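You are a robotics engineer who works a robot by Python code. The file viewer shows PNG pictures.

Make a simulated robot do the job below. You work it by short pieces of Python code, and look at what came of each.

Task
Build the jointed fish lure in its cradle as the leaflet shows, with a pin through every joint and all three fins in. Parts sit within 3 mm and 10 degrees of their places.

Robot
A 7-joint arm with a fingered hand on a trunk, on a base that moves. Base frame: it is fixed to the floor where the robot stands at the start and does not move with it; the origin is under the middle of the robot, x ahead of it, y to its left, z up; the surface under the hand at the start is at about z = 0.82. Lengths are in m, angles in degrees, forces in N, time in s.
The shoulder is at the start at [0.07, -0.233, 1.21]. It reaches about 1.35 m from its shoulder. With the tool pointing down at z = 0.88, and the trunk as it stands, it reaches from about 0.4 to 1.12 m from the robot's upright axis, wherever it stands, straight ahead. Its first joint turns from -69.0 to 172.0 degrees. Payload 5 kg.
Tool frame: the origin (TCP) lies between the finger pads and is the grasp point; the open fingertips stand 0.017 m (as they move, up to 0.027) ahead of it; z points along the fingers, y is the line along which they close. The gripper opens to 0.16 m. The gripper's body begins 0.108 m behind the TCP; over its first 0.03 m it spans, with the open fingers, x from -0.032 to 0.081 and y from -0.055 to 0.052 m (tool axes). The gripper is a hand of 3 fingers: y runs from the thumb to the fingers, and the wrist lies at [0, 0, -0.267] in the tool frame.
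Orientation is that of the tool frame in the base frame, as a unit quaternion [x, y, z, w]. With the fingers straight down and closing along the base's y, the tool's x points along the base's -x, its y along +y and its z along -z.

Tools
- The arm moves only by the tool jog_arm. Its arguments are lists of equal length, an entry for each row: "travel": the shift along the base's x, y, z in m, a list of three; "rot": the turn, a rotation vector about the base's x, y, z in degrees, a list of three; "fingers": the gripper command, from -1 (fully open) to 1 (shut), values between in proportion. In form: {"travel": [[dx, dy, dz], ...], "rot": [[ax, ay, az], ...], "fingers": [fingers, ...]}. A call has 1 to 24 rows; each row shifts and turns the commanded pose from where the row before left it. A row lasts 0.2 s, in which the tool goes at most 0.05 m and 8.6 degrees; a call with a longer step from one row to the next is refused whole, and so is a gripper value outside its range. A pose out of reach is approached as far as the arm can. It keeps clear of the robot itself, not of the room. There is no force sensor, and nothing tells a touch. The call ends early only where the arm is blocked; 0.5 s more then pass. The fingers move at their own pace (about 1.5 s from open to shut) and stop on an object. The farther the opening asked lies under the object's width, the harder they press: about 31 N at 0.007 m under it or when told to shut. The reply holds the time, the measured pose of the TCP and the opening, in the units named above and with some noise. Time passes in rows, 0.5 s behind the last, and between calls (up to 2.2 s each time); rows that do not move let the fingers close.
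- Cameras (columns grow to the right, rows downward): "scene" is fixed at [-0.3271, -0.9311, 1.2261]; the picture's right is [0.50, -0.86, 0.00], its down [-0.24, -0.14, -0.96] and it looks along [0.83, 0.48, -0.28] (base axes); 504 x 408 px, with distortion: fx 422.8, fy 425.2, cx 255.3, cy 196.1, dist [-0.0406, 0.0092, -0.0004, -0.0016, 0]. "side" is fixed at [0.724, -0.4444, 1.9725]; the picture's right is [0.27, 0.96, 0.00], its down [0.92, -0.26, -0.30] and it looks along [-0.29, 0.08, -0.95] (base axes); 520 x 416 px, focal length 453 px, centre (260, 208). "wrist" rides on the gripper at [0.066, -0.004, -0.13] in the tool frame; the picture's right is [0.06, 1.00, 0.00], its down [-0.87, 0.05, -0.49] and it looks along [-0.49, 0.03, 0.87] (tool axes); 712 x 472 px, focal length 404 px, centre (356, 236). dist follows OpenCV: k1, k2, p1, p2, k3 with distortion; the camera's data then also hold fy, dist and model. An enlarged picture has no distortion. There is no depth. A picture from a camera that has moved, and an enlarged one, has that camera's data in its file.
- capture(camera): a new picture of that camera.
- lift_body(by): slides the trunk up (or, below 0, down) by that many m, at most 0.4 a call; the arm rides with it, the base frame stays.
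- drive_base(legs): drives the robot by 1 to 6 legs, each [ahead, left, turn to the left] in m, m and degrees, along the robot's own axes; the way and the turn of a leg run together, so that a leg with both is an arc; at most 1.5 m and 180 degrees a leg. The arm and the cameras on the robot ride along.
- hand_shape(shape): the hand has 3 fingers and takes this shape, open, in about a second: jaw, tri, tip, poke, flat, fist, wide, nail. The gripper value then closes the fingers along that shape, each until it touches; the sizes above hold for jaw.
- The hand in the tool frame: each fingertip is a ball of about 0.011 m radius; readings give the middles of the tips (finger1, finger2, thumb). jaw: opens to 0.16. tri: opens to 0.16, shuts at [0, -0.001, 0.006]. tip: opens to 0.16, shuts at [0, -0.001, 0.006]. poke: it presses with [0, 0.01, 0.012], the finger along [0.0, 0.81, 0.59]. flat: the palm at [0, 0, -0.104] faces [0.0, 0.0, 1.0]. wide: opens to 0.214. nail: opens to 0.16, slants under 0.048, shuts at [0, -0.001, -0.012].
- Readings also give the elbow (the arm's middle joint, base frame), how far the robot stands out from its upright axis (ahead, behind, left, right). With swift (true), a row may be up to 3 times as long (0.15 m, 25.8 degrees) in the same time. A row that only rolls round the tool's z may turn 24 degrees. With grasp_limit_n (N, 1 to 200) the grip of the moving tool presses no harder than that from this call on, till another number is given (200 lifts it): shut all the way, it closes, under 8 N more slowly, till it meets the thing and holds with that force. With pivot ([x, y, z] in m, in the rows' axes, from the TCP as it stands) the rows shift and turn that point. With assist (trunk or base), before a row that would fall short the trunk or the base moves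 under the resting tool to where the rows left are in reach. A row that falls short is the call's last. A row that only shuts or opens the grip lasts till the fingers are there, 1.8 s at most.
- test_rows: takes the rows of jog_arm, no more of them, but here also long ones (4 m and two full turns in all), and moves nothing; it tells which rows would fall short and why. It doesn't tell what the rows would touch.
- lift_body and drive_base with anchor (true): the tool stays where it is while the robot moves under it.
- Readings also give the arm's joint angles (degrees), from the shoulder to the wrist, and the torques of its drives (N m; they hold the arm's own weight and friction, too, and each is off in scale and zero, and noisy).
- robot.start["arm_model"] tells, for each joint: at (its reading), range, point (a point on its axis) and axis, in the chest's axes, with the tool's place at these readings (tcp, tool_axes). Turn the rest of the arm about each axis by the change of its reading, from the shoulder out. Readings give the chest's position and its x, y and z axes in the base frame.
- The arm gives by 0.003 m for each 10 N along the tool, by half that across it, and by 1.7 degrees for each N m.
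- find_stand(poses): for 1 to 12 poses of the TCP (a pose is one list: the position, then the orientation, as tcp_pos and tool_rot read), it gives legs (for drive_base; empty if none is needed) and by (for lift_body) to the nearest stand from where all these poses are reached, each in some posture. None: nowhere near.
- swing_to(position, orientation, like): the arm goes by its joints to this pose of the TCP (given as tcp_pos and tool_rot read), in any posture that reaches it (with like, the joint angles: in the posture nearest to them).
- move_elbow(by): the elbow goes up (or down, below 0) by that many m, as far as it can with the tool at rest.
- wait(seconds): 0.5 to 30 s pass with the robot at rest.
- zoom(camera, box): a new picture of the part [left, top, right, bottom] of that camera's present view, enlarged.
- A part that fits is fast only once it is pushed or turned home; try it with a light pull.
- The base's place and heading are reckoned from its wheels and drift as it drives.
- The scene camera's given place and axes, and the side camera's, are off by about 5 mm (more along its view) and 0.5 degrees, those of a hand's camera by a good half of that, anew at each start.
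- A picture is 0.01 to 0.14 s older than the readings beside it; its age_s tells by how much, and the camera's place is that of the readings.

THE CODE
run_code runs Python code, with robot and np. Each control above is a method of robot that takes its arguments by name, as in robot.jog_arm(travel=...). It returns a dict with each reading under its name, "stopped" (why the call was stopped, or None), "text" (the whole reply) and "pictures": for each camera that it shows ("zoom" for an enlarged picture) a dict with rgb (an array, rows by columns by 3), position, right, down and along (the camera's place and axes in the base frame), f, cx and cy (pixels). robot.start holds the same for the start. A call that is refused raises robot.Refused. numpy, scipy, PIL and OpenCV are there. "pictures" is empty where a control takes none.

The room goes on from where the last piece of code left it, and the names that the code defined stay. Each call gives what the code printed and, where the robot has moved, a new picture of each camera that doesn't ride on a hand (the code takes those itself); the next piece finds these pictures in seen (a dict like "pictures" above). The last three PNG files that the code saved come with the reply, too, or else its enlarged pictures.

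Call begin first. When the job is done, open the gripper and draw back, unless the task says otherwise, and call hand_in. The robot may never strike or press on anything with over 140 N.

Request:
begin()

```text
The code runs in /workdir/runs/start0.
clock: 0.0
tcp_pos: [0.6806, 0.1404, 1.104]
tool_rot: [0.0, 1.0, 0.001, 0.0]
grip_width: 0.1599
shape: jaw
fingertips: [[0.0151, 0.0902, 0.0067], [-0.0151, 0.0899, 0.0074], [0.0, -0.0929, 0.0046]]
joint angles: [119.4, 8.2, -97.2, 96.8, -83.7, 28.3, 88.4]
joint torques: [51.16, 6.03, 14.55, -2.9, 0.29, 0.04, 0.05]
elbow: [0.5603, -0.2752, 1.4775]
trunk travel left (down, up): [-0.6, 0.34]
robot x, y, heading: [0.0015, 0.0004, 0.0]
stands out: [0.732, 0.28, 0.28, 0.347]
chest position: [0.0062, -0.001, 1.2101]
chest axes: [[1.0, 0.0, -0.0047], [0.0, 1.0, 0.0016], [0.0047, -0.0016, 1.0]]
at 0 s; pictures: scene, side
```

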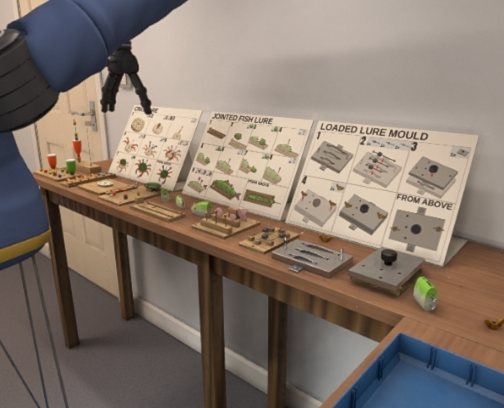

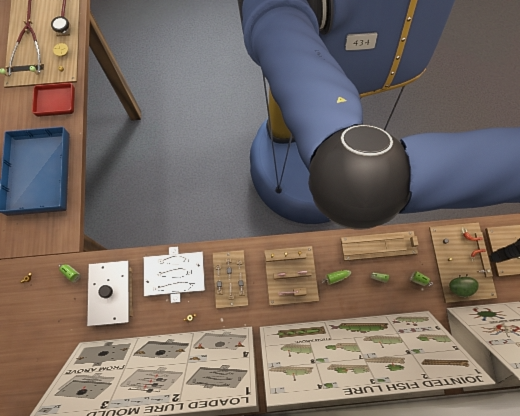

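```python
from PIL import Image
import json
def save(p,name):
    Image.fromarray(np.asarray(p['rgb']).astype('uint8')).save(name)
print({k:v for k,v in robot.start.items() if k not in('pictures','text')})
r=robot.zoom(camera='scene',box=[180,105,320,225]); save(r['pictures']['zoom'],'a.png')
r=robot.zoom(camera='side',box=[255,300,500,416]); save(r['pictures']['zoom'],'b.png')
r=robot.zoom(camera='side',box=[255,215,445,320]); save(r['pictures']['zoom'],'c.png')
print(r['text'])
```

```text
{'stopped': None, 'clock': 0.0, 'tcp_pos': [0.6806, 0.1404, 1.104], 'tool_rot': [0.0, 1.0, 0.001, 0.0], 'grip_width': 0.1599, 'shape': 'jaw', 'fingertips': [[0.0151, 0.0902, 0.0067], [-0.0151, 0.0899, 0.0074], [0.0, -0.0929, 0.0046]], 'joint angles': [119.4, 8.2, -97.2, 96.8, -83.7, 28.3, 88.4], 'joint torques': [51.16, 6.03, 14.55, -2.9, 0.29, 0.04, 0.05], 'elbow': [0.5603, -0.2752, 1.4775], 'trunk travel left (down, up)': [-0.6, 0.34], 'robot x, y, heading': [0.0015, 0.0004, 0.0], 'stands out': [0.732, 0.28, 0.28, 0.347], 'chest position': [0.0062, -0.001, 1.2101], 'chest axes': [[1.0, 0.0, -0.0047], [0.0, 1.0, 0.0016], [0.0047, -0.0016, 1.0]], 'arm_model': {'at': [119.36, 8.18, -97.16, 96.82, -83.7, 28.28, 88.38], 'range': [[-66.0, 170.0], [-23.0, 147.0], [-147.0, 147.0], [2.0, 144.0], [-84.0, 84.0], [-115.0, 115.0], [-172.0, 172.0]], 'point': [[0.0644, -0.1434, 0.0011], [0.0644, -0.2313, 0.0012], [0.2093, -0.2552, 0.0837], [0.5545, -0.2738, 0.2746], [0.6218, 0.1461, 0.2512], [0.6671, 0.1446, 0.1686], [0.6676, 0.1445, 0.1136]], 'axis': [[0.0, -1.0, 0.0016], [0.4943, -0.0014, -0.8693], [0.8604, -0.1415, 0.4895], [-0.4751, 0.1247, 0.8711], [0.8762, -0.0238, 0.4813], [0.0282, 0.9996, -0.0019], [0.0085, -0.0021, -1.0]], 'slides': [False, False, False, False, False, False, False], 'tcp':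 [0.6694, 0.1441, -0.0981], 'tool_axes': [[-1.0, 0.0, -0.0085], [0.0, 1.0, -0.0021], [0.0085, -0.0021, -1.0]]}}
2.74 times; it has an f, cx and cy of its own
at 0 s; pictures: a.png, b.png, c.png
```

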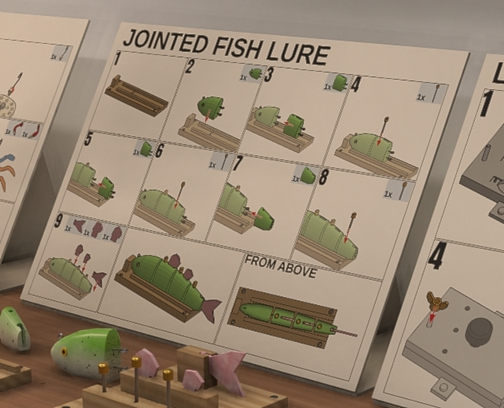

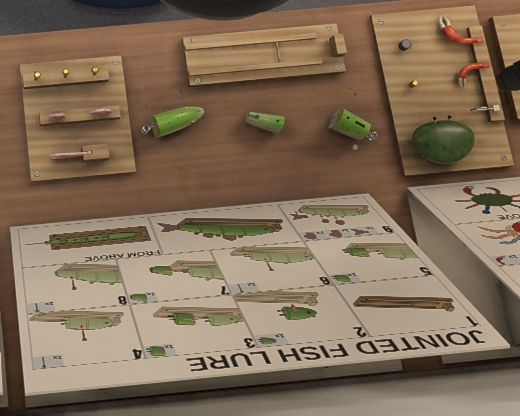

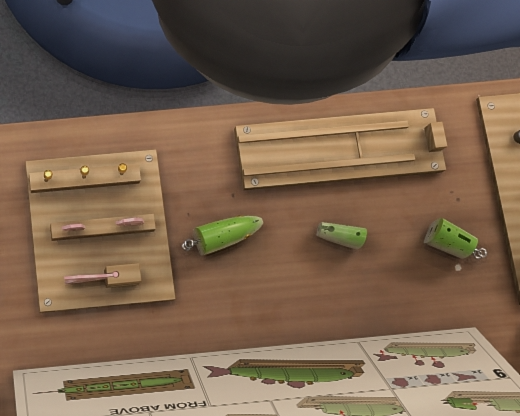

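```python
r=robot.zoom(camera='scene',box=[195,115,280,180]); save(r['pictures']['zoom'],'a.png')
r=robot.zoom(camera='scene',box=[180,160,290,220]); save(r['pictures']['zoom'],'b.png')
r=robot.capture(camera='wrist'); save(r['pictures']['wrist'],'c.png')
print({k:v for k,v in r['pictures']['wrist'].items() if k!='rgb'})
```

```text
{'position': array([0.6142, 0.1367, 1.2359]), 'right': array([-6.160e-02,  9.981e-01,  3.000e-04]), 'down': array([0.8692, 0.0535, 0.4916]), 'along': array([ 0.4906,  0.0305, -0.8708]), 'f': 404.3, 'cx': 356.0, 'cy': 236.0, 'age_s': 0.128}
at 0 s; pictures: a.png, b.png, c.png
```

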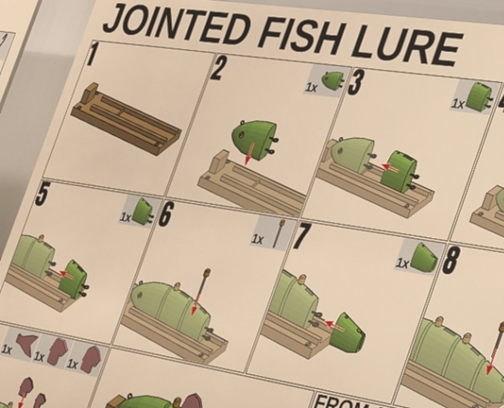

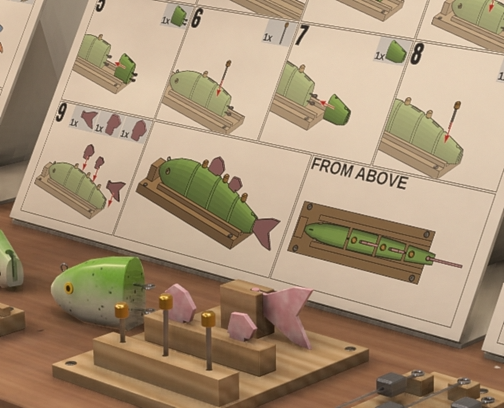

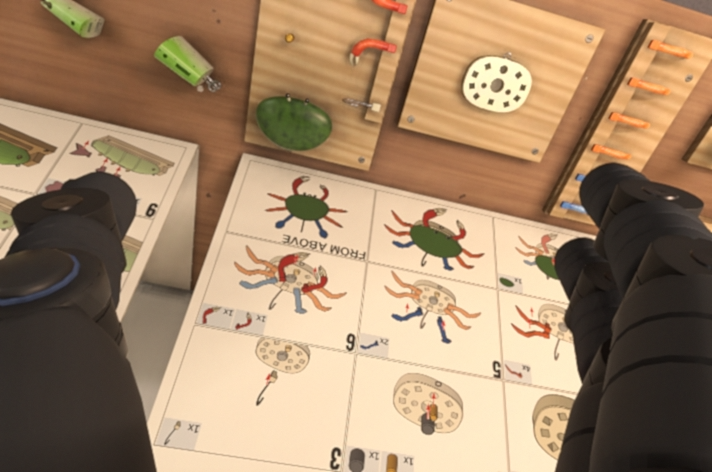

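```python
from scipy.spatial.transform import Rotation as Rot
import cv2
np.set_printoptions(precision=4,suppress=True)
def ray(p,u,v):
    d=np.array(p['along'])+np.array(p['right'])*(u-p['cx'])/p['f']+np.array(p['down'])*(v-p['cy'])/p.get('fy',p['f'])
    return np.array(p['position']),d/np.linalg.norm(d)
def onz(p,u,v,z):
    o,d=ray(p,u,v); return o+d*(z-o[2])/d[2]
def proj(p,X):
    X=np.asarray(X,float)-np.array(p['position'])
    z=X@np.array(p['along'])
    return np.stack([p['cx']+p['f']*(X@np.array(p['right']))/z,p['cy']+p.get('fy',p['f'])*(X@np.array(p['down']))/z],-1)
def tri(obs):
    A=np.zeros((3,3));b=np.zeros(3)
    for p,u,v in obs:
        o,d=ray(p,u,v);M=np.eye(3)-np.outer(d,d);A+=M;b+=M@o
    X=np.linalg.solve(A,b)
    return X,[np.round(proj(p,X)-[u,v],1) for p,u,v in obs]
S0=robot.start['pictures']['side'];C0=robot.start['pictures']['scene']
for n,(u,v) in dict(head=(338,277),tail=(380,277),seg=(421,280),far=(69,272),cr1=(343,237),cr2=(416,232),cr3=(346,260),cr4=(419,254),pins=(286,258),fin=(285,294),l1=(260,326),l2=(430,311),l3=(265,411),l4=(496,383),e1=(100,251),e2=(500,215)).items():
    print(n,onz(S0,u,v,0.83))
print(tri([(S0,69,272),(C0,425,292)]))
print(tri([(S0,338,277),(C0,203,208)]))
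print(tri([(S0,265,411),(C0,312,120)]))
print(tri([(S0,496,383),(C0,211,111)]))
r=robot.zoom(camera='side',box=[10,240,110,320]); save(r['pictures']['zoom'],'a.png')
r=robot.zoom(camera='scene',box=[385,255,470,325]); save(r['pictures']['zoom'],'b.png')
r=robot.zoom(camera='scene',box=[125,165,225,235]); save(r['pictures']['zoom'],'c.png')
```

```text
head [ 0.6078 -0.2068  0.83  ]
tail [ 0.6368 -0.1049  0.83  ]
seg [ 0.6722 -0.0082  0.83  ]
far [ 0.4096 -0.8577  0.83  ]
cr1 [ 0.5131 -0.1608  0.83  ]
cr2 [0.5524 0.0261 0.83  ]
cr3 [ 0.5723 -0.1732  0.83  ]
cr4 [0.6087 0.0118 0.83  ]
pins [ 0.5255 -0.3189  0.83  ]
fin [ 0.6119 -0.3477  0.83  ]
l1 [ 0.6692 -0.4289  0.83  ]
l2 [ 0.7495 -0.0156  0.83  ]
l3 [ 0.856  -0.4699  0.83  ]
l4 [0.9466 0.0707 0.83  ]
e1 [ 0.3775 -0.7729  0.83  ]
e2 [0.5698 0.2559 0.83  ]
(array([ 0.4147, -0.852 ,  0.8479]), [array([-0.3,  0.1]), array([-0.5,  0.1])])
(array([ 0.6097, -0.2105,  0.8469]), [array([-0.1,  0. ]), array([-0.1,  0. ])])
(array([ 0.8233, -0.4587,  1.093 ]), [array([ 2.5, -2.3]), array([ 2. , -0.1])])
(array([ 0.8938, -0.0459,  1.094 ]), [array([ 0.9, -1.2]), array([0.7, 0.2])])
at 0 s; pictures: a.png, b.png, c.png
```

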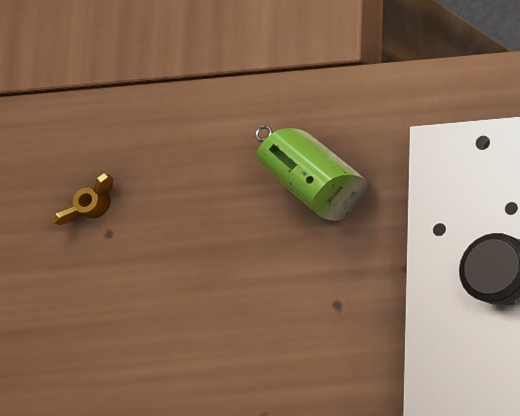

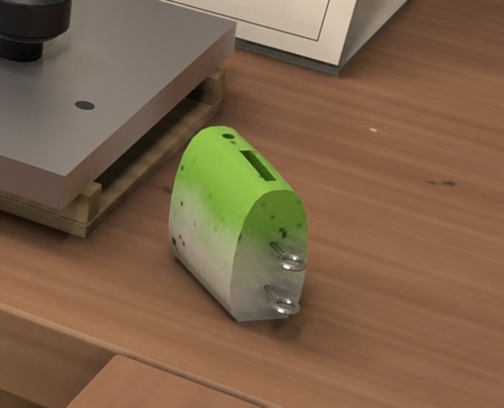

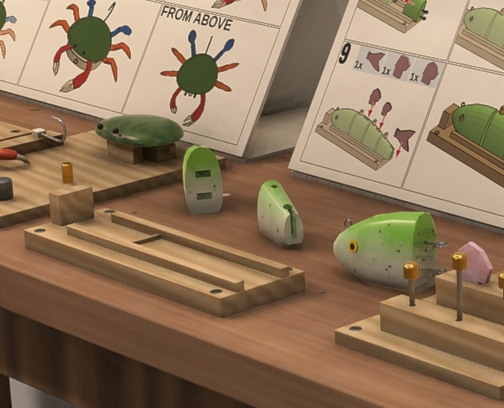

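```python
ST={'r':robot.start,'g':-1.0}
def upd(r):
    ST['r']=r
    if r.get('stopped'): print('STOPPED',r['stopped'])
    return r
def pose():
    r=ST['r']; return np.array(r['tcp_pos']),Rot.from_quat(r['tool_rot'])
def show(r=None):
    r=r or ST['r']
    R=Rot.from_quat(r['tool_rot'])
    print('t',r['clock'],'tcp',r['tcp_pos'],'x',R.as_matrix()[:,0],'z',R.as_matrix()[:,2],'w',r['grip_width'],'tips',r['fingertips'],'q',r['joint angles'])
RD=Rot.from_quat([0,1,0,0])
def Rdown(yaw=0,pitch=0):
    # yaw about base z; pitch>0 tips the fingers toward the (yawed) +x
    return Rot.from_euler('z',yaw,degrees=True)*Rot.from_euler('y',-pitch,degrees=True)*RD
def rows(dp,dr,g,step=0.04,rstep=7.5):
    n=int(max(1,np.ceil(np.linalg.norm(dp)/step),np.ceil(np.linalg.norm(dr)/rstep)))
    return [list(map(float,np.array(dp)/n))]*n,[list(map(float,np.array(dr)/n))]*n,[float(g)]*n
def jog(dp,dr=(0,0,0),g=None,step=0.04,rstep=7.5,**kw):
    if g is None: g=ST['g']
    ST['g']=g
    T,Rr,F=rows(dp,dr,g,step,rstep)
    for i in range(0,len(T),24):
        r=upd(robot.jog_arm(travel=T[i:i+24],rot=Rr[i:i+24],fingers=F[i:i+24],**kw))
        if r.get('stopped'): break
    return r
def goto(p=None,R=None,g=None,step=0.04,rstep=7.5,**kw):
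    p0,R0=pose()
    dp=np.zeros(3) if p is None else np.array(p)-p0
    dr=np.zeros(3) if R is None else (R*R0.inv()).as_rotvec(degrees=True)
    return jog(dp,dr,g,step,rstep,**kw)
def cap(name=None,cam='wrist',rot=True):
    r=robot.capture(camera=cam); p=r['pictures'][cam]
    if name: save(p,name)
    return p
def zoom(box,name=None,cam='wrist'):
    r=robot.zoom(camera=cam,box=[int(b) for b in box]); p=r['pictures']['zoom']
    if name: save(p,name)
    return p
r=goto([0.62,0.1,1.16]); show()
r=goto([0.62,-0.22,1.12],Rdown(-12,25)); show()
print(r['text'])
p=cap(); Image.fromarray(p['rgb'][::-1,::-1]).save('a.png')
```

```text
t 1.9 tcp [0.6178, 0.0984, 1.1637] x [-1.  0.  0.] z [ 0.     0.002 -1.   ] w 0.16 tips [[0.0155, 0.0907, 0.0063], [-0.0144, 0.0907, 0.0063], [0.0, -0.0929, 0.0046]] q [134.7, 11.9, -106.5, 107.3, -69.9, 39.5, 96.1]
t 4.9 tcp [0.619, -0.219, 1.1181] x [-0.8851  0.1879 -0.4257] z [ 0.4164 -0.0889 -0.9048] w 0.16 tips [[0.0155, 0.0907, 0.0063], [-0.0144, 0.0907, 0.0063], [0.0, -0.0929, 0.0046]] q [145.4, 40.3, -121.4, 137.0, -71.6, 8.4, 102.1]
clock: 4.9
tcp_pos: [0.619, -0.219, 1.1181]
tool_rot: [0.102, 0.971, -0.023, 0.217]
grip_width: 0.16
shape: jaw
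fingertips: [[0.0155, 0.0907, 0.0063], [-0.0144, 0.0907, 0.0063], [0.0, -0.0929, 0.0046]]
joint angles: [145.4, 40.3, -121.4, 137.0, -71.6, 8.4, 102.1]
joint torques: [32.38, -13.35, 10.08, -5.0, -0.11, -0.79, 0.07]
elbow: [0.3414, -0.5734, 1.5695]
joints allow a turn about the tool's z of: [70.0, -270.0]
trunk travel left (down, up): [-0.6, 0.34]
robot x, y, heading: [0.0015, 0.0004, 0.0]
stands out: [0.67, 0.28, 0.28, 0.673]
chest position: [0.0041, -0.0054, 1.2101]
chest axes: [[1.0, -0.0001, -0.0032], [0.0001, 1.0, 0.0039], [0.0032, -0.0039, 1.0]]
at 5 s; pictures: scene, side, a.png
```

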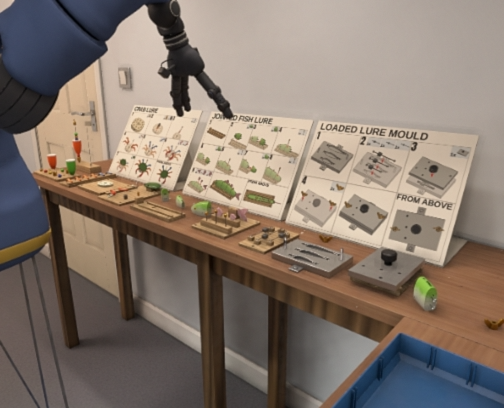

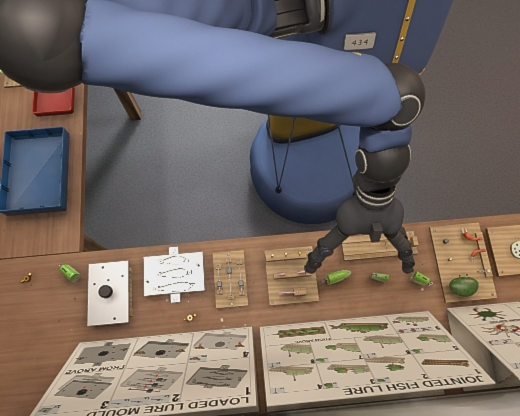

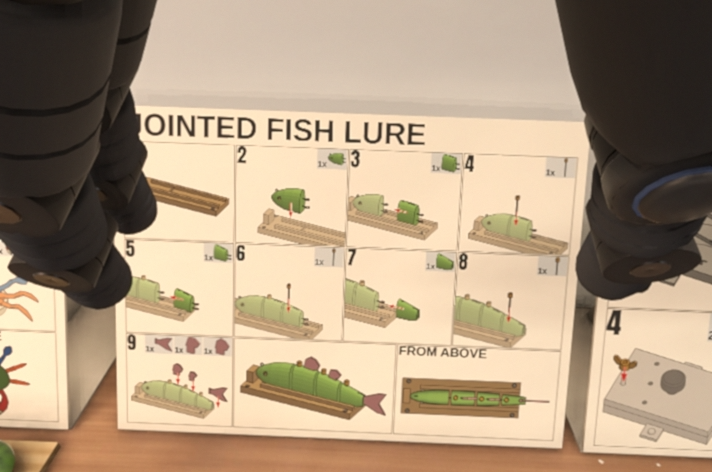

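```python
def zr(box,name):
    # box in the 180-deg rotated picture
    l,t,r_,b=box
    p=zoom([712-r_,472-b,712-l,472-t]); Image.fromarray(p['rgb'][::-1,::-1]).save(name); return p
zr([115,330,280,436],'a.png');zr([232,335,400,440],'b.png');zr([392,340,565,445],'c.png');
```

```text
at 5 s; pictures: a.png, b.png, c.png
```

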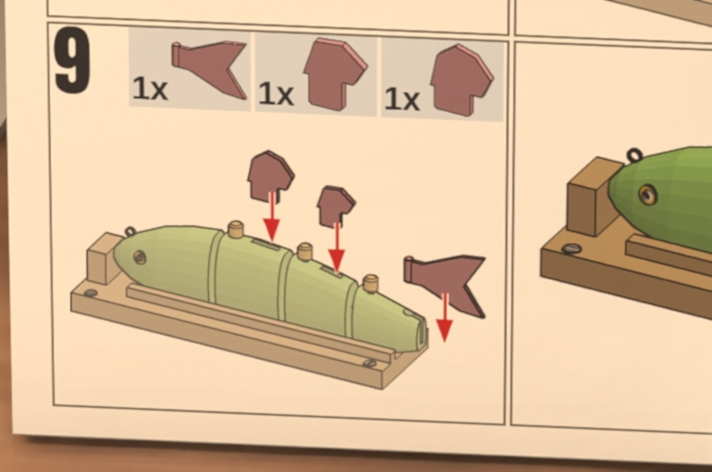

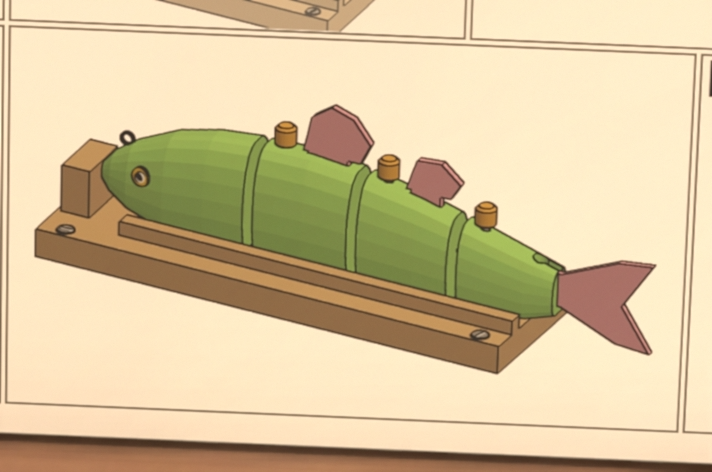

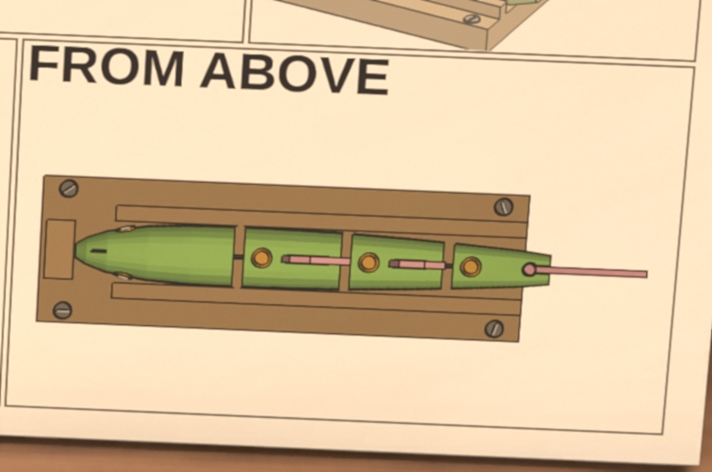

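```python
zr([232,142,410,255],'a.png');zr([400,145,580,260],'b.png');zr([120,235,345,345],'c.png');
```

```text
at 5 s; pictures: a.png, b.png, c.png
```

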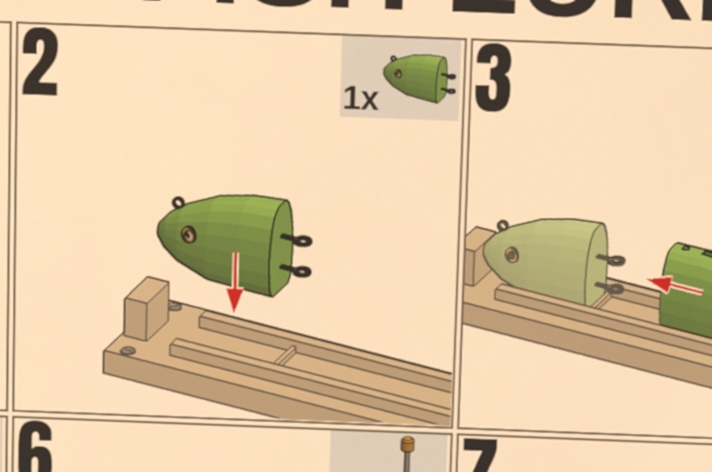

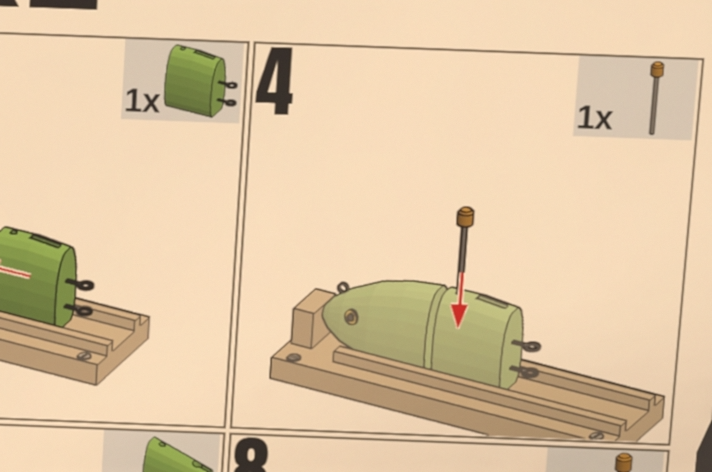

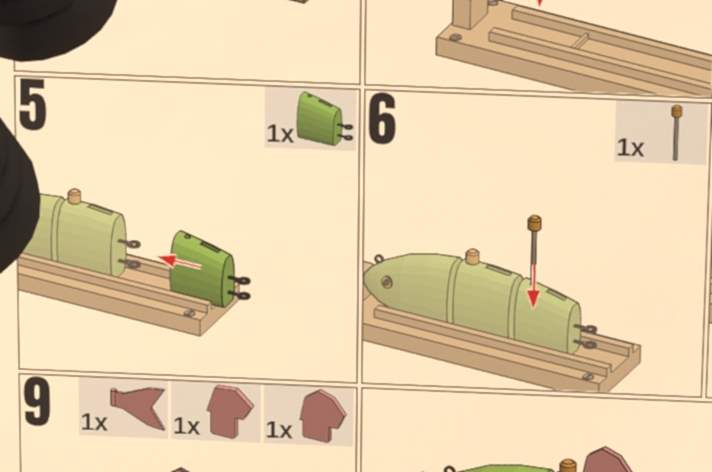

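```python
zr([340,243,460,345],'a.png');zr([450,248,575,352],'b.png');zr([125,330,235,425],'c.png');
```

```text
at 5 s; pictures: a.png, b.png, c.png
```

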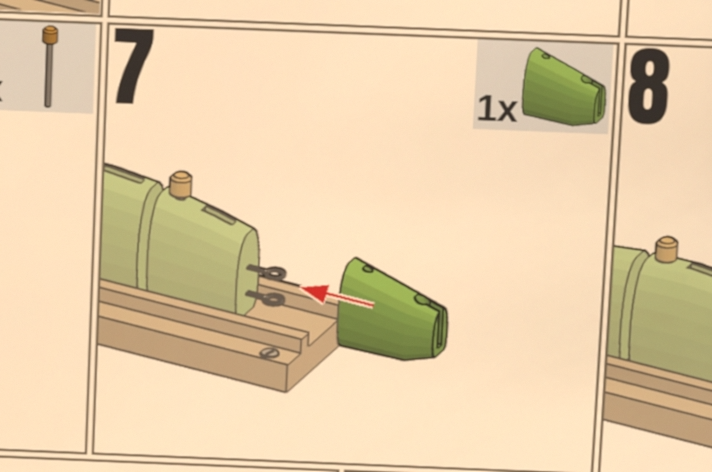

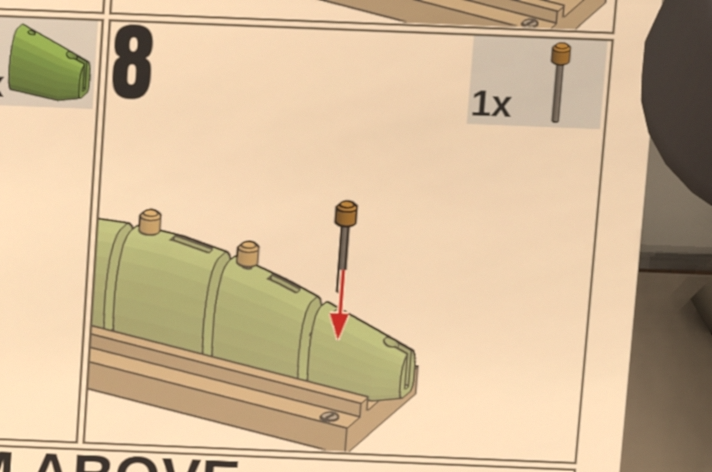

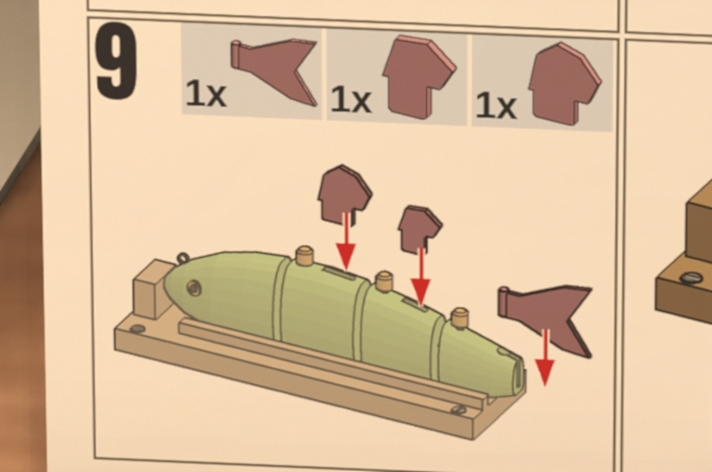

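```python
def P7(p,R): return list(map(float,p))+list(map(float,R.as_quat()))
poses=[P7([0.56,-0.05,0.87],Rdown(78)),P7([0.53,-0.2,0.87],Rdown(78)),P7([0.52,-0.32,0.87],Rdown(78)),P7([0.52,-0.32,1.0],Rdown(78)),P7([0.67,0,0.86],Rdown(40)),P7([0.41,-0.85,0.86],Rdown(120))]
for ps in poses:
    print(robot.find_stand(poses=[ps])['text'])
print(robot.find_stand(poses=poses)['text'])
p0,R0=pose()
for tp,tR in [([0.52,-0.3,0.9],Rdown(78)),([0.56,-0.05,0.87],Rdown(78)),([0.41,-0.85,0.9],Rdown(120))]:
    print(robot.test_rows(travel=[list(np.array(tp)-p0)],rot=[list((tR*R0.inv()).as_rotvec(degrees=True))],fingers=[-1])['text'])
```

```text
legs: []
by: 0.0
legs: []
by: 0.0
legs: []
by: 0.0
legs: []
by: 0.0
legs: []
by: 0.0
legs: []
by: 0.0
legs: []
by: 0.0
every row is in reach
fingertips at the last pose, as now bent (base frame): [[0.43, -0.294, 0.894], [0.436, -0.265, 0.894], [0.611, -0.318, 0.895]]
every row is in reach
fingertips at the last pose, as now bent (base frame): [[0.47, -0.044, 0.864], [0.476, -0.015, 0.864], [0.651, -0.068, 0.865]]
would fall short: row 1 (row 1: joint 3, 5 at its end (1 is at the shoulder); short by 0.42 m and 80.0 degrees; another posture of the arm reaches the last pose; with assist the robot looks for a place from which the rows are in reach)
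fingertips at the last pose, as now bent (base frame): [[0.34, -0.906, 0.894], [0.325, -0.88, 0.894], [0.49, -0.802, 0.895]]
at 5 s; pictures: scene, side
```

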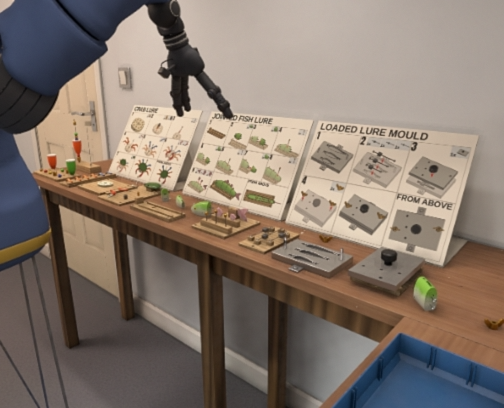

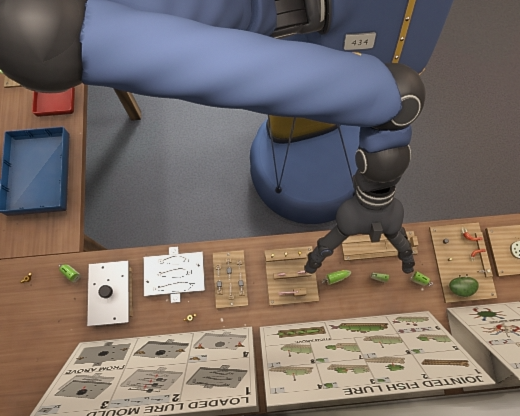

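```python
V={}
goto([0.53,-0.1,1.0],Rdown(-12,0)); show()
robot.wait(seconds=0.5)
V['a']=cap('a.png')
goto([0.50,-0.3,0.98],Rdown(-12,0)); show()
robot.wait(seconds=0.5)
V['b']=cap('b.png')
```

```text
t 7.0 tcp [0.5297, -0.0982, 0.9984] x [-0.9788  0.2048  0.002 ] z [-0.002   0.0002 -1.    ] w 0.16 tips [[0.0155, 0.0907, 0.0063], [-0.0144, 0.0907, 0.0063], [0.0, -0.0929, 0.0046]] q [131.5, 30.3, -117.9, 134.8, -61.9, 21.5, 112.9]
t 9.9 tcp [0.5006, -0.3005, 0.981] x [-0.9767  0.2148  0.0022] z [-0.0018  0.0022 -1.    ] w 0.16 tips [[0.0155, 0.0907, 0.0063], [-0.0144, 0.0907, 0.0063], [0.0, -0.0929, 0.0046]] q [138.6, 54.1, -129.3, 140.7, -71.2, 18.5, 92.4]
at 10 s; pictures: scene, side, a.png, b.png
```

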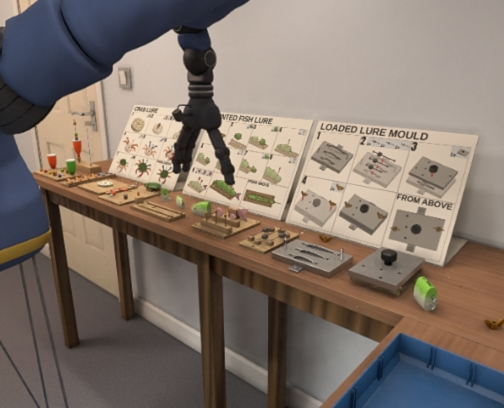

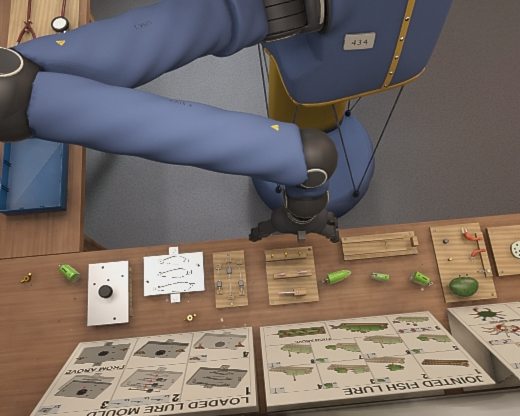

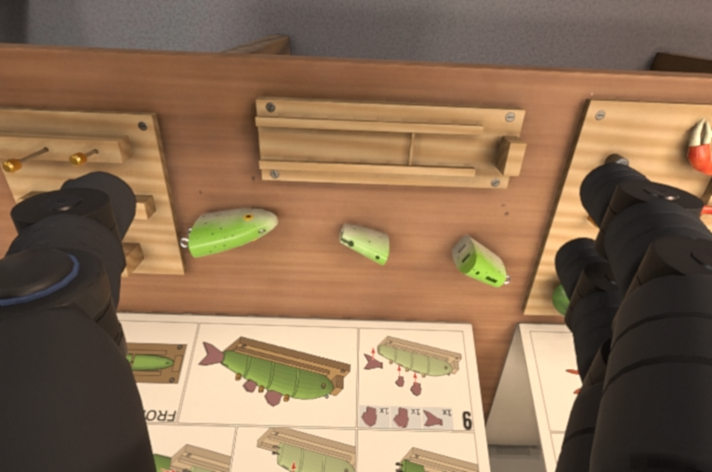

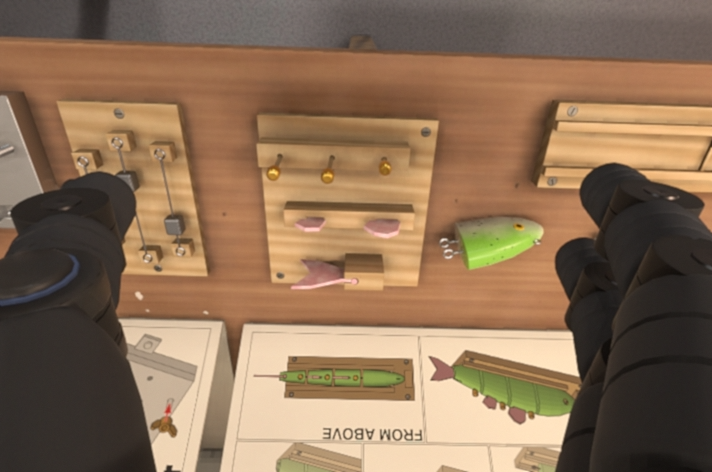

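```python
AM=robot.start['arm_model']
def fk(q):
    R=np.eye(3);t=np.zeros(3);pts=[]
    for i in range(7):
        a=np.array(AM['axis'][i]);a/=np.linalg.norm(a);p=np.array(AM['point'][i])
        pts.append(R@p+t)
        Ri=Rot.from_rotvec(a*np.radians(q[i]-AM['at'][i])).as_matrix()
        t=t+R@(p-Ri@p);R=R@Ri
    TA=np.array(AM['tool_axes']).T
    return R@np.array(AM['tcp'])+t,R@TA,pts
r=ST['r'];p,R,pts=fk(r['joint angles']);CA=np.array(r['chest axes']).T
print(CA@p+r['chest position'],r['tcp_pos'],CA@pts[3]+r['chest position'],r['elbow'])
from scipy.optimize import least_squares
lo,hi=np.array(AM['range']).T
def ik(p,R,base=(0,0,0),h=1.21,q0=None):
    B=Rot.from_euler('z',base[2],degrees=True).as_matrix()
    pl=B.T@(np.array(p)-[base[0],base[1],h]);Rl=B.T@R.as_matrix()
    q0=np.array(q0 if q0 is not None else ST['r']['joint angles'])
    mid=(lo+hi)/2;hw=(hi-lo)/2
    def f(q):
        a,b,_=fk(q)
        return np.r_[(a-pl)*1000,Rot.from_matrix(b@Rl.T).as_rotvec(degrees=True)*5,((q-mid)/hw)**4*1.0]
    s=least_squares(f,np.clip(q0,lo+1,hi-1),bounds=(lo,hi))
    return np.round(s.x),round(np.linalg.norm(s.fun[:6]),1),np.round(B@fk(s.x)[2][3]+[base[0],base[1],h],2)
tg=[([0.56,-0.05,0.87],78),([0.52,-0.32,0.87],78),([0.52,-0.32,0.98],78),([0.67,0,0.86],40),([0.41,-0.85,0.86],120),([0.41,-0.85,0.98],120)]
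for base in [(0,0,0),(-0.15,0,0),(-0.15,-0.05,-15),(-0.15,-0.1,-25)]:
  for h in (1.21,1.35):
    print(base,h)
    for p,y in tg: print('   ',p,*ik(p,Rdown(y),base,h))
```

```text
[ 0.4961 -0.2982  0.9837] [0.5006, -0.3005, 0.981] [ 0.3187 -0.6753  1.4569] [0.319, -0.6731, 1.4582]
(0, 0, 0) 1.21
    [0.56, -0.05, 0.87] [ 115.   25. -118.  128.  -63.    8.   21.] 0.0 [ 0.55 -0.44  1.42]
    [0.52, -0.32, 0.87] [ 120.   58. -126.  136.  -72.    4.   -5.] 0.0 [ 0.35 -0.69  1.36]
    [0.52, -0.32, 0.98] [ 136.   57. -128.  137.  -74.   18.   -4.] 0.0 [ 0.31 -0.68  1.43]
    [0.67, 0, 0.86] [ 112.   18. -119.  111.  -63.   12.   50.] 0.0 [ 0.57 -0.38  1.4 ]
    [0.41, -0.85, 0.86] [   5.  119.  -42.  104.  -49.   20. -111.] 0.0 [ 0.07 -0.73  1.46]
    [0.41, -0.85, 0.98] [ 142.   84. -147.   78.  -84.    9. -128.] 193.5 [ 0.14 -0.79  1.26]
(0, 0, 0) 1.35
    [0.56, -0.05, 0.87] [  99.   24. -119.  123.  -64.   -6.   17.] 0.0 [ 0.59 -0.43  1.42]
    [0.52, -0.32, 0.87] [  99.   59. -120.  131.  -69.  -11.   -9.] 0.0 [ 0.38 -0.69  1.38]
    [0.52, -0.32, 0.98] [ 116.   58. -125.  135.  -72.    1.   -5.] 0.0 [ 0.36 -0.69  1.47]
    [0.67, 0, 0.86] [  98.   18. -118.  106.  -63.    1.   46.] 0.0 [ 0.61 -0.37  1.41]
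    [0.41, -0.85, 0.86] [  -7.  110.  -40.  100.  -41.   13. -111.] 0.0 [ 0.11 -0.77  1.52]
    [0.41, -0.85, 0.98] [   4.  118.  -42.  103.  -48.   19. -111.] 0.0 [ 0.08 -0.74  1.59]
(-0.15, 0, 0) 1.21
    [0.56, -0.05, 0.87] [ 113.   22. -120.  108.  -64.   14.    5.] 0.0 [ 0.41 -0.42  1.4 ]
    [0.52, -0.32, 0.87] [ 116.   50. -125.  116.  -70.    9.  -15.] 0.0 [ 0.27 -0.64  1.37]
    [0.52, -0.32, 0.98] [ 129.   48. -129.  116.  -72.   19.  -15.] 0.0 [ 0.24 -0.63  1.45]
    [0.67, 0, 0.86] [ 109.   14. -121.   89.  -64.   19.   34.] 0.0 [ 0.44 -0.33  1.38]
    [0.41, -0.85, 0.86] [ 140.   83. -147.   84.  -84.    6. -122.] 4.0 [-0.01 -0.79  1.26]
    [0.41, -0.85, 0.98] [ 144.   78. -147.   79.  -84.   11. -123.] 72.8 [ 0.02 -0.78  1.31]
(-0.15, 0, 0) 1.35
    [0.56, -0.05, 0.87] [  99.   22. -119.  104.  -64.    2.    2.] 0.0 [ 0.44 -0.41  1.42]
    [0.52, -0.32, 0.87] [  99.   50. -119.  112.  -67.   -2.  -19.] 0.0 [ 0.3  -0.64  1.4 ]
    [0.52, -0.32, 0.98] [ 113.   50. -124.  115.  -69.    7.  -16.] 0.0 [ 0.28 -0.64  1.48]
    [0.67, 0, 0.86] [  96.   14. -118.   84.  -64.    9.   31.] 0.0 [ 0.47 -0.33  1.4 ]
    [0.41, -0.85, 0.86] [  87.   84. -103.   82.  -74.    2. -122.] 0.0 [ 0.01 -0.79  1.34]
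    [0.41, -0.85, 0.98] [ 131.   85. -138.   84.  -84.    4. -122.] 0.0 [-0.01 -0.79  1.38]
(-0.15, -0.05, -15) 1.21
    [0.56, -0.05, 0.87] [ 111.    0. -116.   96.  -62.   19.    3.] 0.0 [ 0.37 -0.4   1.4 ]
    [0.52, -0.32, 0.87] [ 113.   26. -121.  108.  -65.   13.  -13.] 0.0 [ 0.27 -0.62  1.4 ]
    [0.52, -0.32, 0.98] [ 123.   25. -122.  109.  -65.   23.  -13.] 0.0 [ 0.23 -0.61  1.48]
    [0.67, 0, 0.86] [ 107.   -9. -117.   74.  -65.   25.   29.] 0.0 [ 0.4  -0.31  1.36]
    [0.41, -0.85, 0.86] [ 115.   62. -129.   87.  -75.   13. -112.] 0.0 [-0.01 -0.82  1.32]
    [0.41, -0.85, 0.98] [ 130.   58. -138.   87.  -79.   21. -113.] 0.0 [-0.02 -0.8   1.4 ]
(-0.15, -0.05, -15) 1.35
    [0.56, -0.05, 0.87] [  98.   -0. -116.   92.  -63.    7.   -1.] 0.0 [ 0.4  -0.4   1.41]
    [0.52, -0.32, 0.87] [  99.   26. -119.  104.  -64.    2.  -17.] 0.0 [ 0.3  -0.63  1.41]
    [0.52, -0.32, 0.98] [ 110.   26. -120.  108.  -64.   11.  -14.] 0.0 [ 0.27 -0.63  1.51]
    [0.67, 0, 0.86] [  94.  -10. -116.   68.  -66.   14.   25.] 0.0 [ 0.41 -0.31  1.38]
    [0.41, -0.85, 0.86] [  96.   62. -117.   83.  -69.    6. -114.] 0.0 [ 0.01 -0.83  1.37]
    [0.41, -0.85, 0.98] [ 113.   62. -127.   87.  -74.   12. -112.] 0.0 [-0.01 -0.83  1.44]
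(-0.15, -0.1, -25) 1.21
    [0.56, -0.05, 0.87] [ 110.  -14. -111.   87.  -64.   21.   -1.] 0.0 [ 0.34 -0.39  1.38]
    [0.52, -0.32, 0.87] [ 112.   10. -118.  102.  -62.   16.  -12.] 0.0 [ 0.26 -0.61  1.41]
    [0.52, -0.32, 0.98] [ 122.   10. -118.  103.  -62.   26.  -11.] 0.0 [ 0.22 -0.6   1.49]
    [0.67, 0, 0.86] [ 95. -23. -97.  56. -84.   9.  15.] 6.1 [ 0.37 -0.32  1.25]
    [0.41, -0.85, 0.86] [ 112.   47. -126.   88.  -71.   16. -106.] 0.0 [-0.   -0.85  1.34]
    [0.41, -0.85, 0.98] [ 124.   44. -133.   88.  -73.   24. -106.] 0.0 [-0.01 -0.83  1.43]
(-0.15, -0.1, -25) 1.35
    [0.56, -0.05, 0.87] [  95.  -15. -113.   82.  -67.    9.   -6.] 0.0 [ 0.37 -0.4   1.39]
    [0.52, -0.32, 0.87] [  99.    9. -118.   98.  -63.    5.  -16.] 0.0 [ 0.29 -0.63  1.42]
    [0.52, -0.32, 0.98] [ 109.   10. -118.  102.  -62.   14.  -12.] 0.0 [ 0.27 -0.62  1.52]
    [0.67, 0, 0.86] [ 79. -23. -92.  51. -84.  -9.   8.] 9.5 [ 0.37 -0.32  1.26]
    [0.41, -0.85, 0.86] [  96.   47. -118.   83.  -67.    7. -108.] 0.0 [ 0.01 -0.86  1.38]
    [0.41, -0.85, 0.98] [ 109.   47. -125.   87.  -70.   14. -106.] 0.0 [-0.   -0.85  1.47]
at 10 s; pictures: none, as the robot has not moved
```

```python
goto([0.55,-0.2,1.08]); 
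r=upd(robot.drive_base(legs=[[-0.12,-0.05,-15]])); print(r['text'])
```

```text
clock: 13.8
tcp_pos: [0.3569, -0.3672, 1.0816]
tool_rot: [0.234, 0.972, 0.001, 0.0]
grip_width: 0.16
shape: jaw
fingertips: [[0.0155, 0.0907, 0.0063], [-0.0144, 0.0907, 0.0063], [0.0, -0.0929, 0.0046]]
joint angles: [140.7, 41.2, -120.6, 132.2, -69.4, 30.6, 98.8]
joint torques: [34.08, -14.13, 11.01, -4.19, 0.34, -0.14, 0.1]
elbow: [0.0821, -0.6868, 1.5417]
trunk travel left (down, up): [-0.6, 0.34]
robot x, y, heading: [-0.1285, -0.0354, -14.8]
stands out: [0.604, 0.28, 0.28, 0.68]
chest position: [-0.1245, -0.0407, 1.2107]
chest axes: [[0.9675, -0.2527, -0.0025], [0.2527, 0.9675, 0.0044], [0.0013, -0.0049, 1.0]]
at 14 s; pictures: scene, side
```

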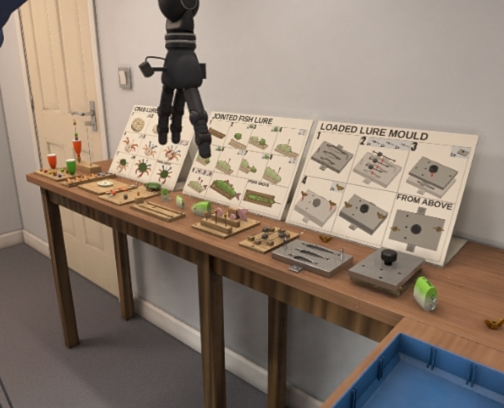

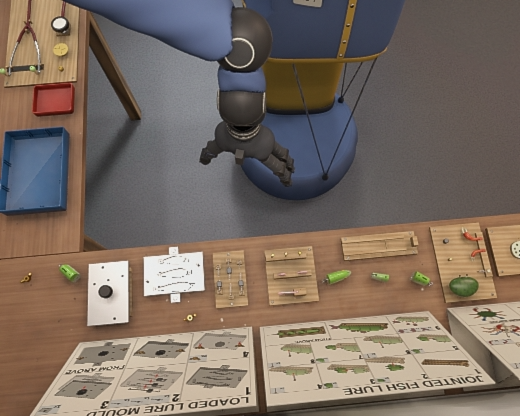

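```python
def rd():
    r=upd(robot.wait(seconds=0.5)); return r
def snap():
    r=robot.capture(camera='wrist'); p=r['pictures']['wrist']; return p,r
goto([0.52,-0.12,0.97],Rdown(-12)); rd(); show()
p,r=snap(); print([k for k in r]); print(r['text']); save(p,'a.png')
for i in range(4):
    r=rd(); p,_=snap(); print(r['tcp_pos'],r['tool_rot'],p['position'],p['along'],p['right'])
r=robot.zoom(camera='wrist',box=[200,60,320,140]); print({k:v for k,v in r['pictures']['zoom'].items() if k!='rgb'}); save(r['pictures']['zoom'],'b.png')
```

```text
t 17.1 tcp [0.5199, -0.1161, 0.9673] x [-0.9792  0.2029  0.0018] z [-0.0022 -0.0018 -1.    ] w 0.16 tips [[0.0155, 0.0907, 0.0063], [-0.0144, 0.0907, 0.0063], [0.0, -0.0929, 0.0046]] q [123.4, 10.4, -116.4, 111.2, -60.1, 23.6, 96.6]
['stopped', 'text', 'taken', 'pictures']
taken
[0.5199, -0.1161, 0.9673] [0.102, 0.995, -0.001, -0.001] [ 0.4565 -0.1061  1.099 ] [ 0.4841 -0.0688 -0.8724] [0.1413 0.99   0.0003]
[0.5199, -0.1161, 0.9674] [0.102, 0.995, -0.001, -0.001] [ 0.4565 -0.1062  1.099 ] [ 0.4841 -0.0688 -0.8723] [0.1413 0.99   0.0003]
[0.5199, -0.1161, 0.9674] [0.102, 0.995, -0.001, -0.001] [ 0.4565 -0.1061  1.099 ] [ 0.4841 -0.0688 -0.8723] [0.1413 0.99   0.0003]
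[0.5199, -0.1161, 0.9674] [0.102, 0.995, -0.001, -0.001] [ 0.4565 -0.1061  1.099 ] [ 0.4841 -0.0688 -0.8723] [0.1413 0.99   0.0003]
{'position': array([ 0.4565, -0.1061,  1.099 ]), 'right': array([0.1413, 0.99  , 0.0003]), 'down': array([ 0.8636, -0.1234,  0.4889]), 'along': array([ 0.4841, -0.0688, -0.8723]), 'f': 2385.3, 'cx': 922.4, 'cy': 1038.4, 'age_s': 0.119}
at 19 s; pictures: scene, side, a.png, b.png
```

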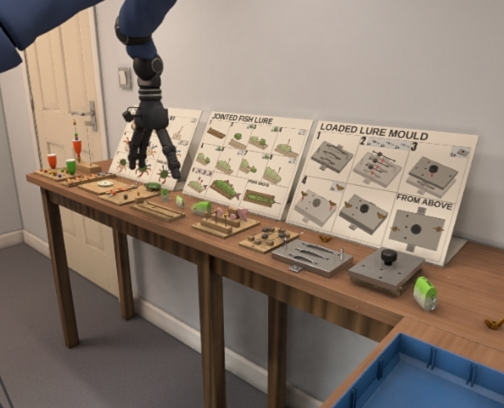

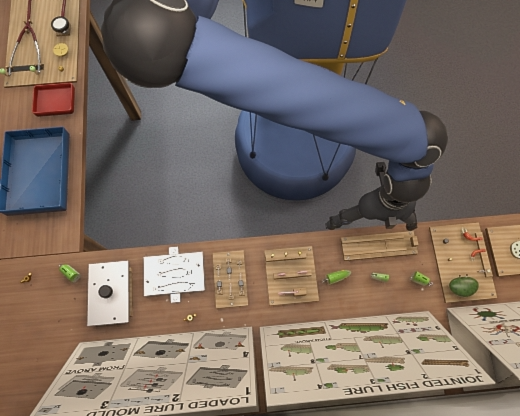

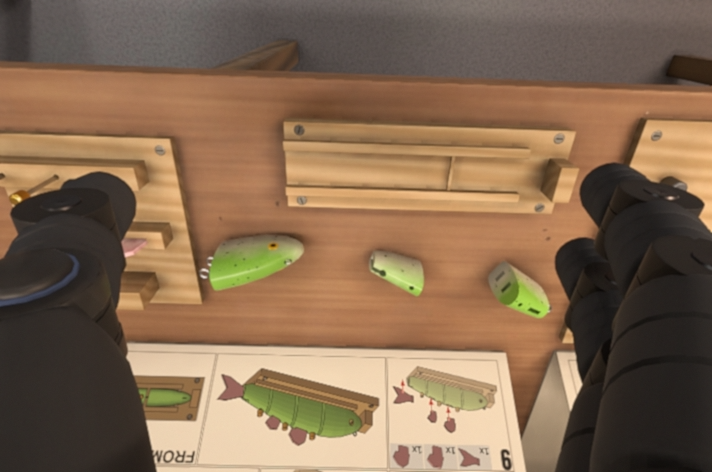

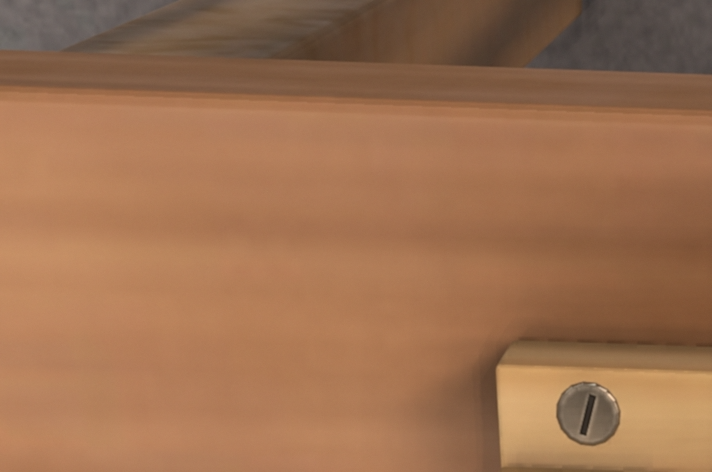

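```python
def zoomat(X,half=40,p=None,cam='wrist'):
    p=p or snap()[0]
    u,v=proj(p,X); H,W=p['rgb'].shape[:2]
    hw=half*W/H
    l=int(np.clip(u-hw,0,W-2*hw));t=int(np.clip(v-half,0,H-2*half))
    return zoom([l,t,l+2*hw,t+2*half],cam=cam)
def ortho(p,c,size,res=0.0001,ex=(1,0,0),ey=(0,1,0)):
    # picture right = ex, picture down = ey
    n=int(size[0]/res);m=int(size[1]/res)
    a=(np.arange(n)-(n-1)/2)*res;b=(np.arange(m)-(m-1)/2)*res
    G=np.array(c)+a[None,:,None]*np.array(ex)+b[:,None,None]*np.array(ey)
    uv=proj(p,G).astype('float32')
    return cv2.remap(np.ascontiguousarray(p['rgb']),uv[...,0]-PO,uv[...,1]-PO,cv2.INTER_LINEAR),G
PO=0.5  # pixel centres lie at +0.5
from scipy import ndimage as ndi
def screw(p0,X):
    u,v=proj(p0,X)
    if not(15<u<697 and 15<v<457): return None
    z=zoomat(X,40,p0)
    im,G=ortho(z,X,(0.024,0.024))
    f=cv2.GaussianBlur(im.astype('float32'),(0,0),1.2)
    s=(f[...,0]-f[...,2])/(f[...,0]+10)
    bg=np.median(s); m=(s<bg*0.72)
    m=ndi.binary_fill_holes(ndi.binary_closing(m,iterations=3)); m=ndi.binary_opening(m,iterations=6)
    L,n=ndi.label(m); best=None
    for i in range(1,n+1):
        A=(L==i).sum()*0.01
        if 25<A<55:
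            pts=G[L==i]; ev=np.linalg.eigvalsh(np.cov(pts[:,:2].T))
            if ev[0]/ev[1]>0.7: best=(pts.mean(0),A)
    if best is None: return None
    return proj(p0,best[0]),best[1],im
p=snap()[0]
SC={k:onz(p,u,v,0.832) for k,(u,v) in dict(c1=(299,130),c2=(559,138),c3=(301,200),c4=(540,208),r1=(160,150),k1=(657,135)).items()}
print(SC)
OBS=[];VW=[]
def survey():
    rd(); p=snap()[0]; VW.append((p,ST['r'])); out=[]
    for k,X in SC.items():
        s=screw(p,X)
        if s is not None: OBS.append((len(VW)-1,k,s[0])); out.append((k,np.round(onz(p,*s[0],X[2])[:2],4),round(s[1])))
    print(len(VW)-1,out); return p
survey()
goto([0.50,-0.06,0.93],Rdown(-12)); save(survey(),'a.png')
goto([0.56,-0.15,0.97],Rdown(35)); save(survey(),'b.png')
goto([0.54,-0.14,0.96],Rdown(78)); save(survey(),'c.png')
```

```text
{'c1': array([ 0.5199, -0.1531,  0.832 ]), 'c2': array([0.5497, 0.0174, 0.832 ]), 'c3': array([ 0.5696, -0.1622,  0.832 ]), 'c4': array([0.6005, 0.0089, 0.832 ]), 'r1': array([ 0.5199, -0.249 ,  0.832 ]), 'k1': array([0.5568, 0.0816, 0.832 ])}
0 [('c1', array([ 0.52  , -0.1528]), 35), ('c2', array([0.5502, 0.0177]), 35), ('c4', array([0.6003, 0.0088]), 35), ('r1', array([ 0.5202, -0.2489]), 34), ('k1', array([0.5574, 0.0817]), 34)]
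1 [('c1', array([ 0.5193, -0.1529]), 35), ('c2', array([0.5494, 0.0181]), 35), ('c3', array([ 0.5699, -0.1617]), 32), ('c4', array([0.5997, 0.0092]), 36)]
2 [('c1', array([ 0.5174, -0.1525]), 34), ('c2', array([0.5477, 0.0175]), 35), ('c3', array([ 0.5674, -0.1614]), 35), ('c4', array([0.5977, 0.0085]), 35)]
3 [('c1', array([ 0.5169, -0.1519]), 34), ('c2', array([0.5469, 0.0175]), 34), ('c3', array([ 0.5669, -0.1608]), 35), ('c4', array([0.5968, 0.0087]), 35), ('k1', array([0.5551, 0.0791]), 32)]
at 26 s; pictures: scene, side, a.png, b.png, c.png
```

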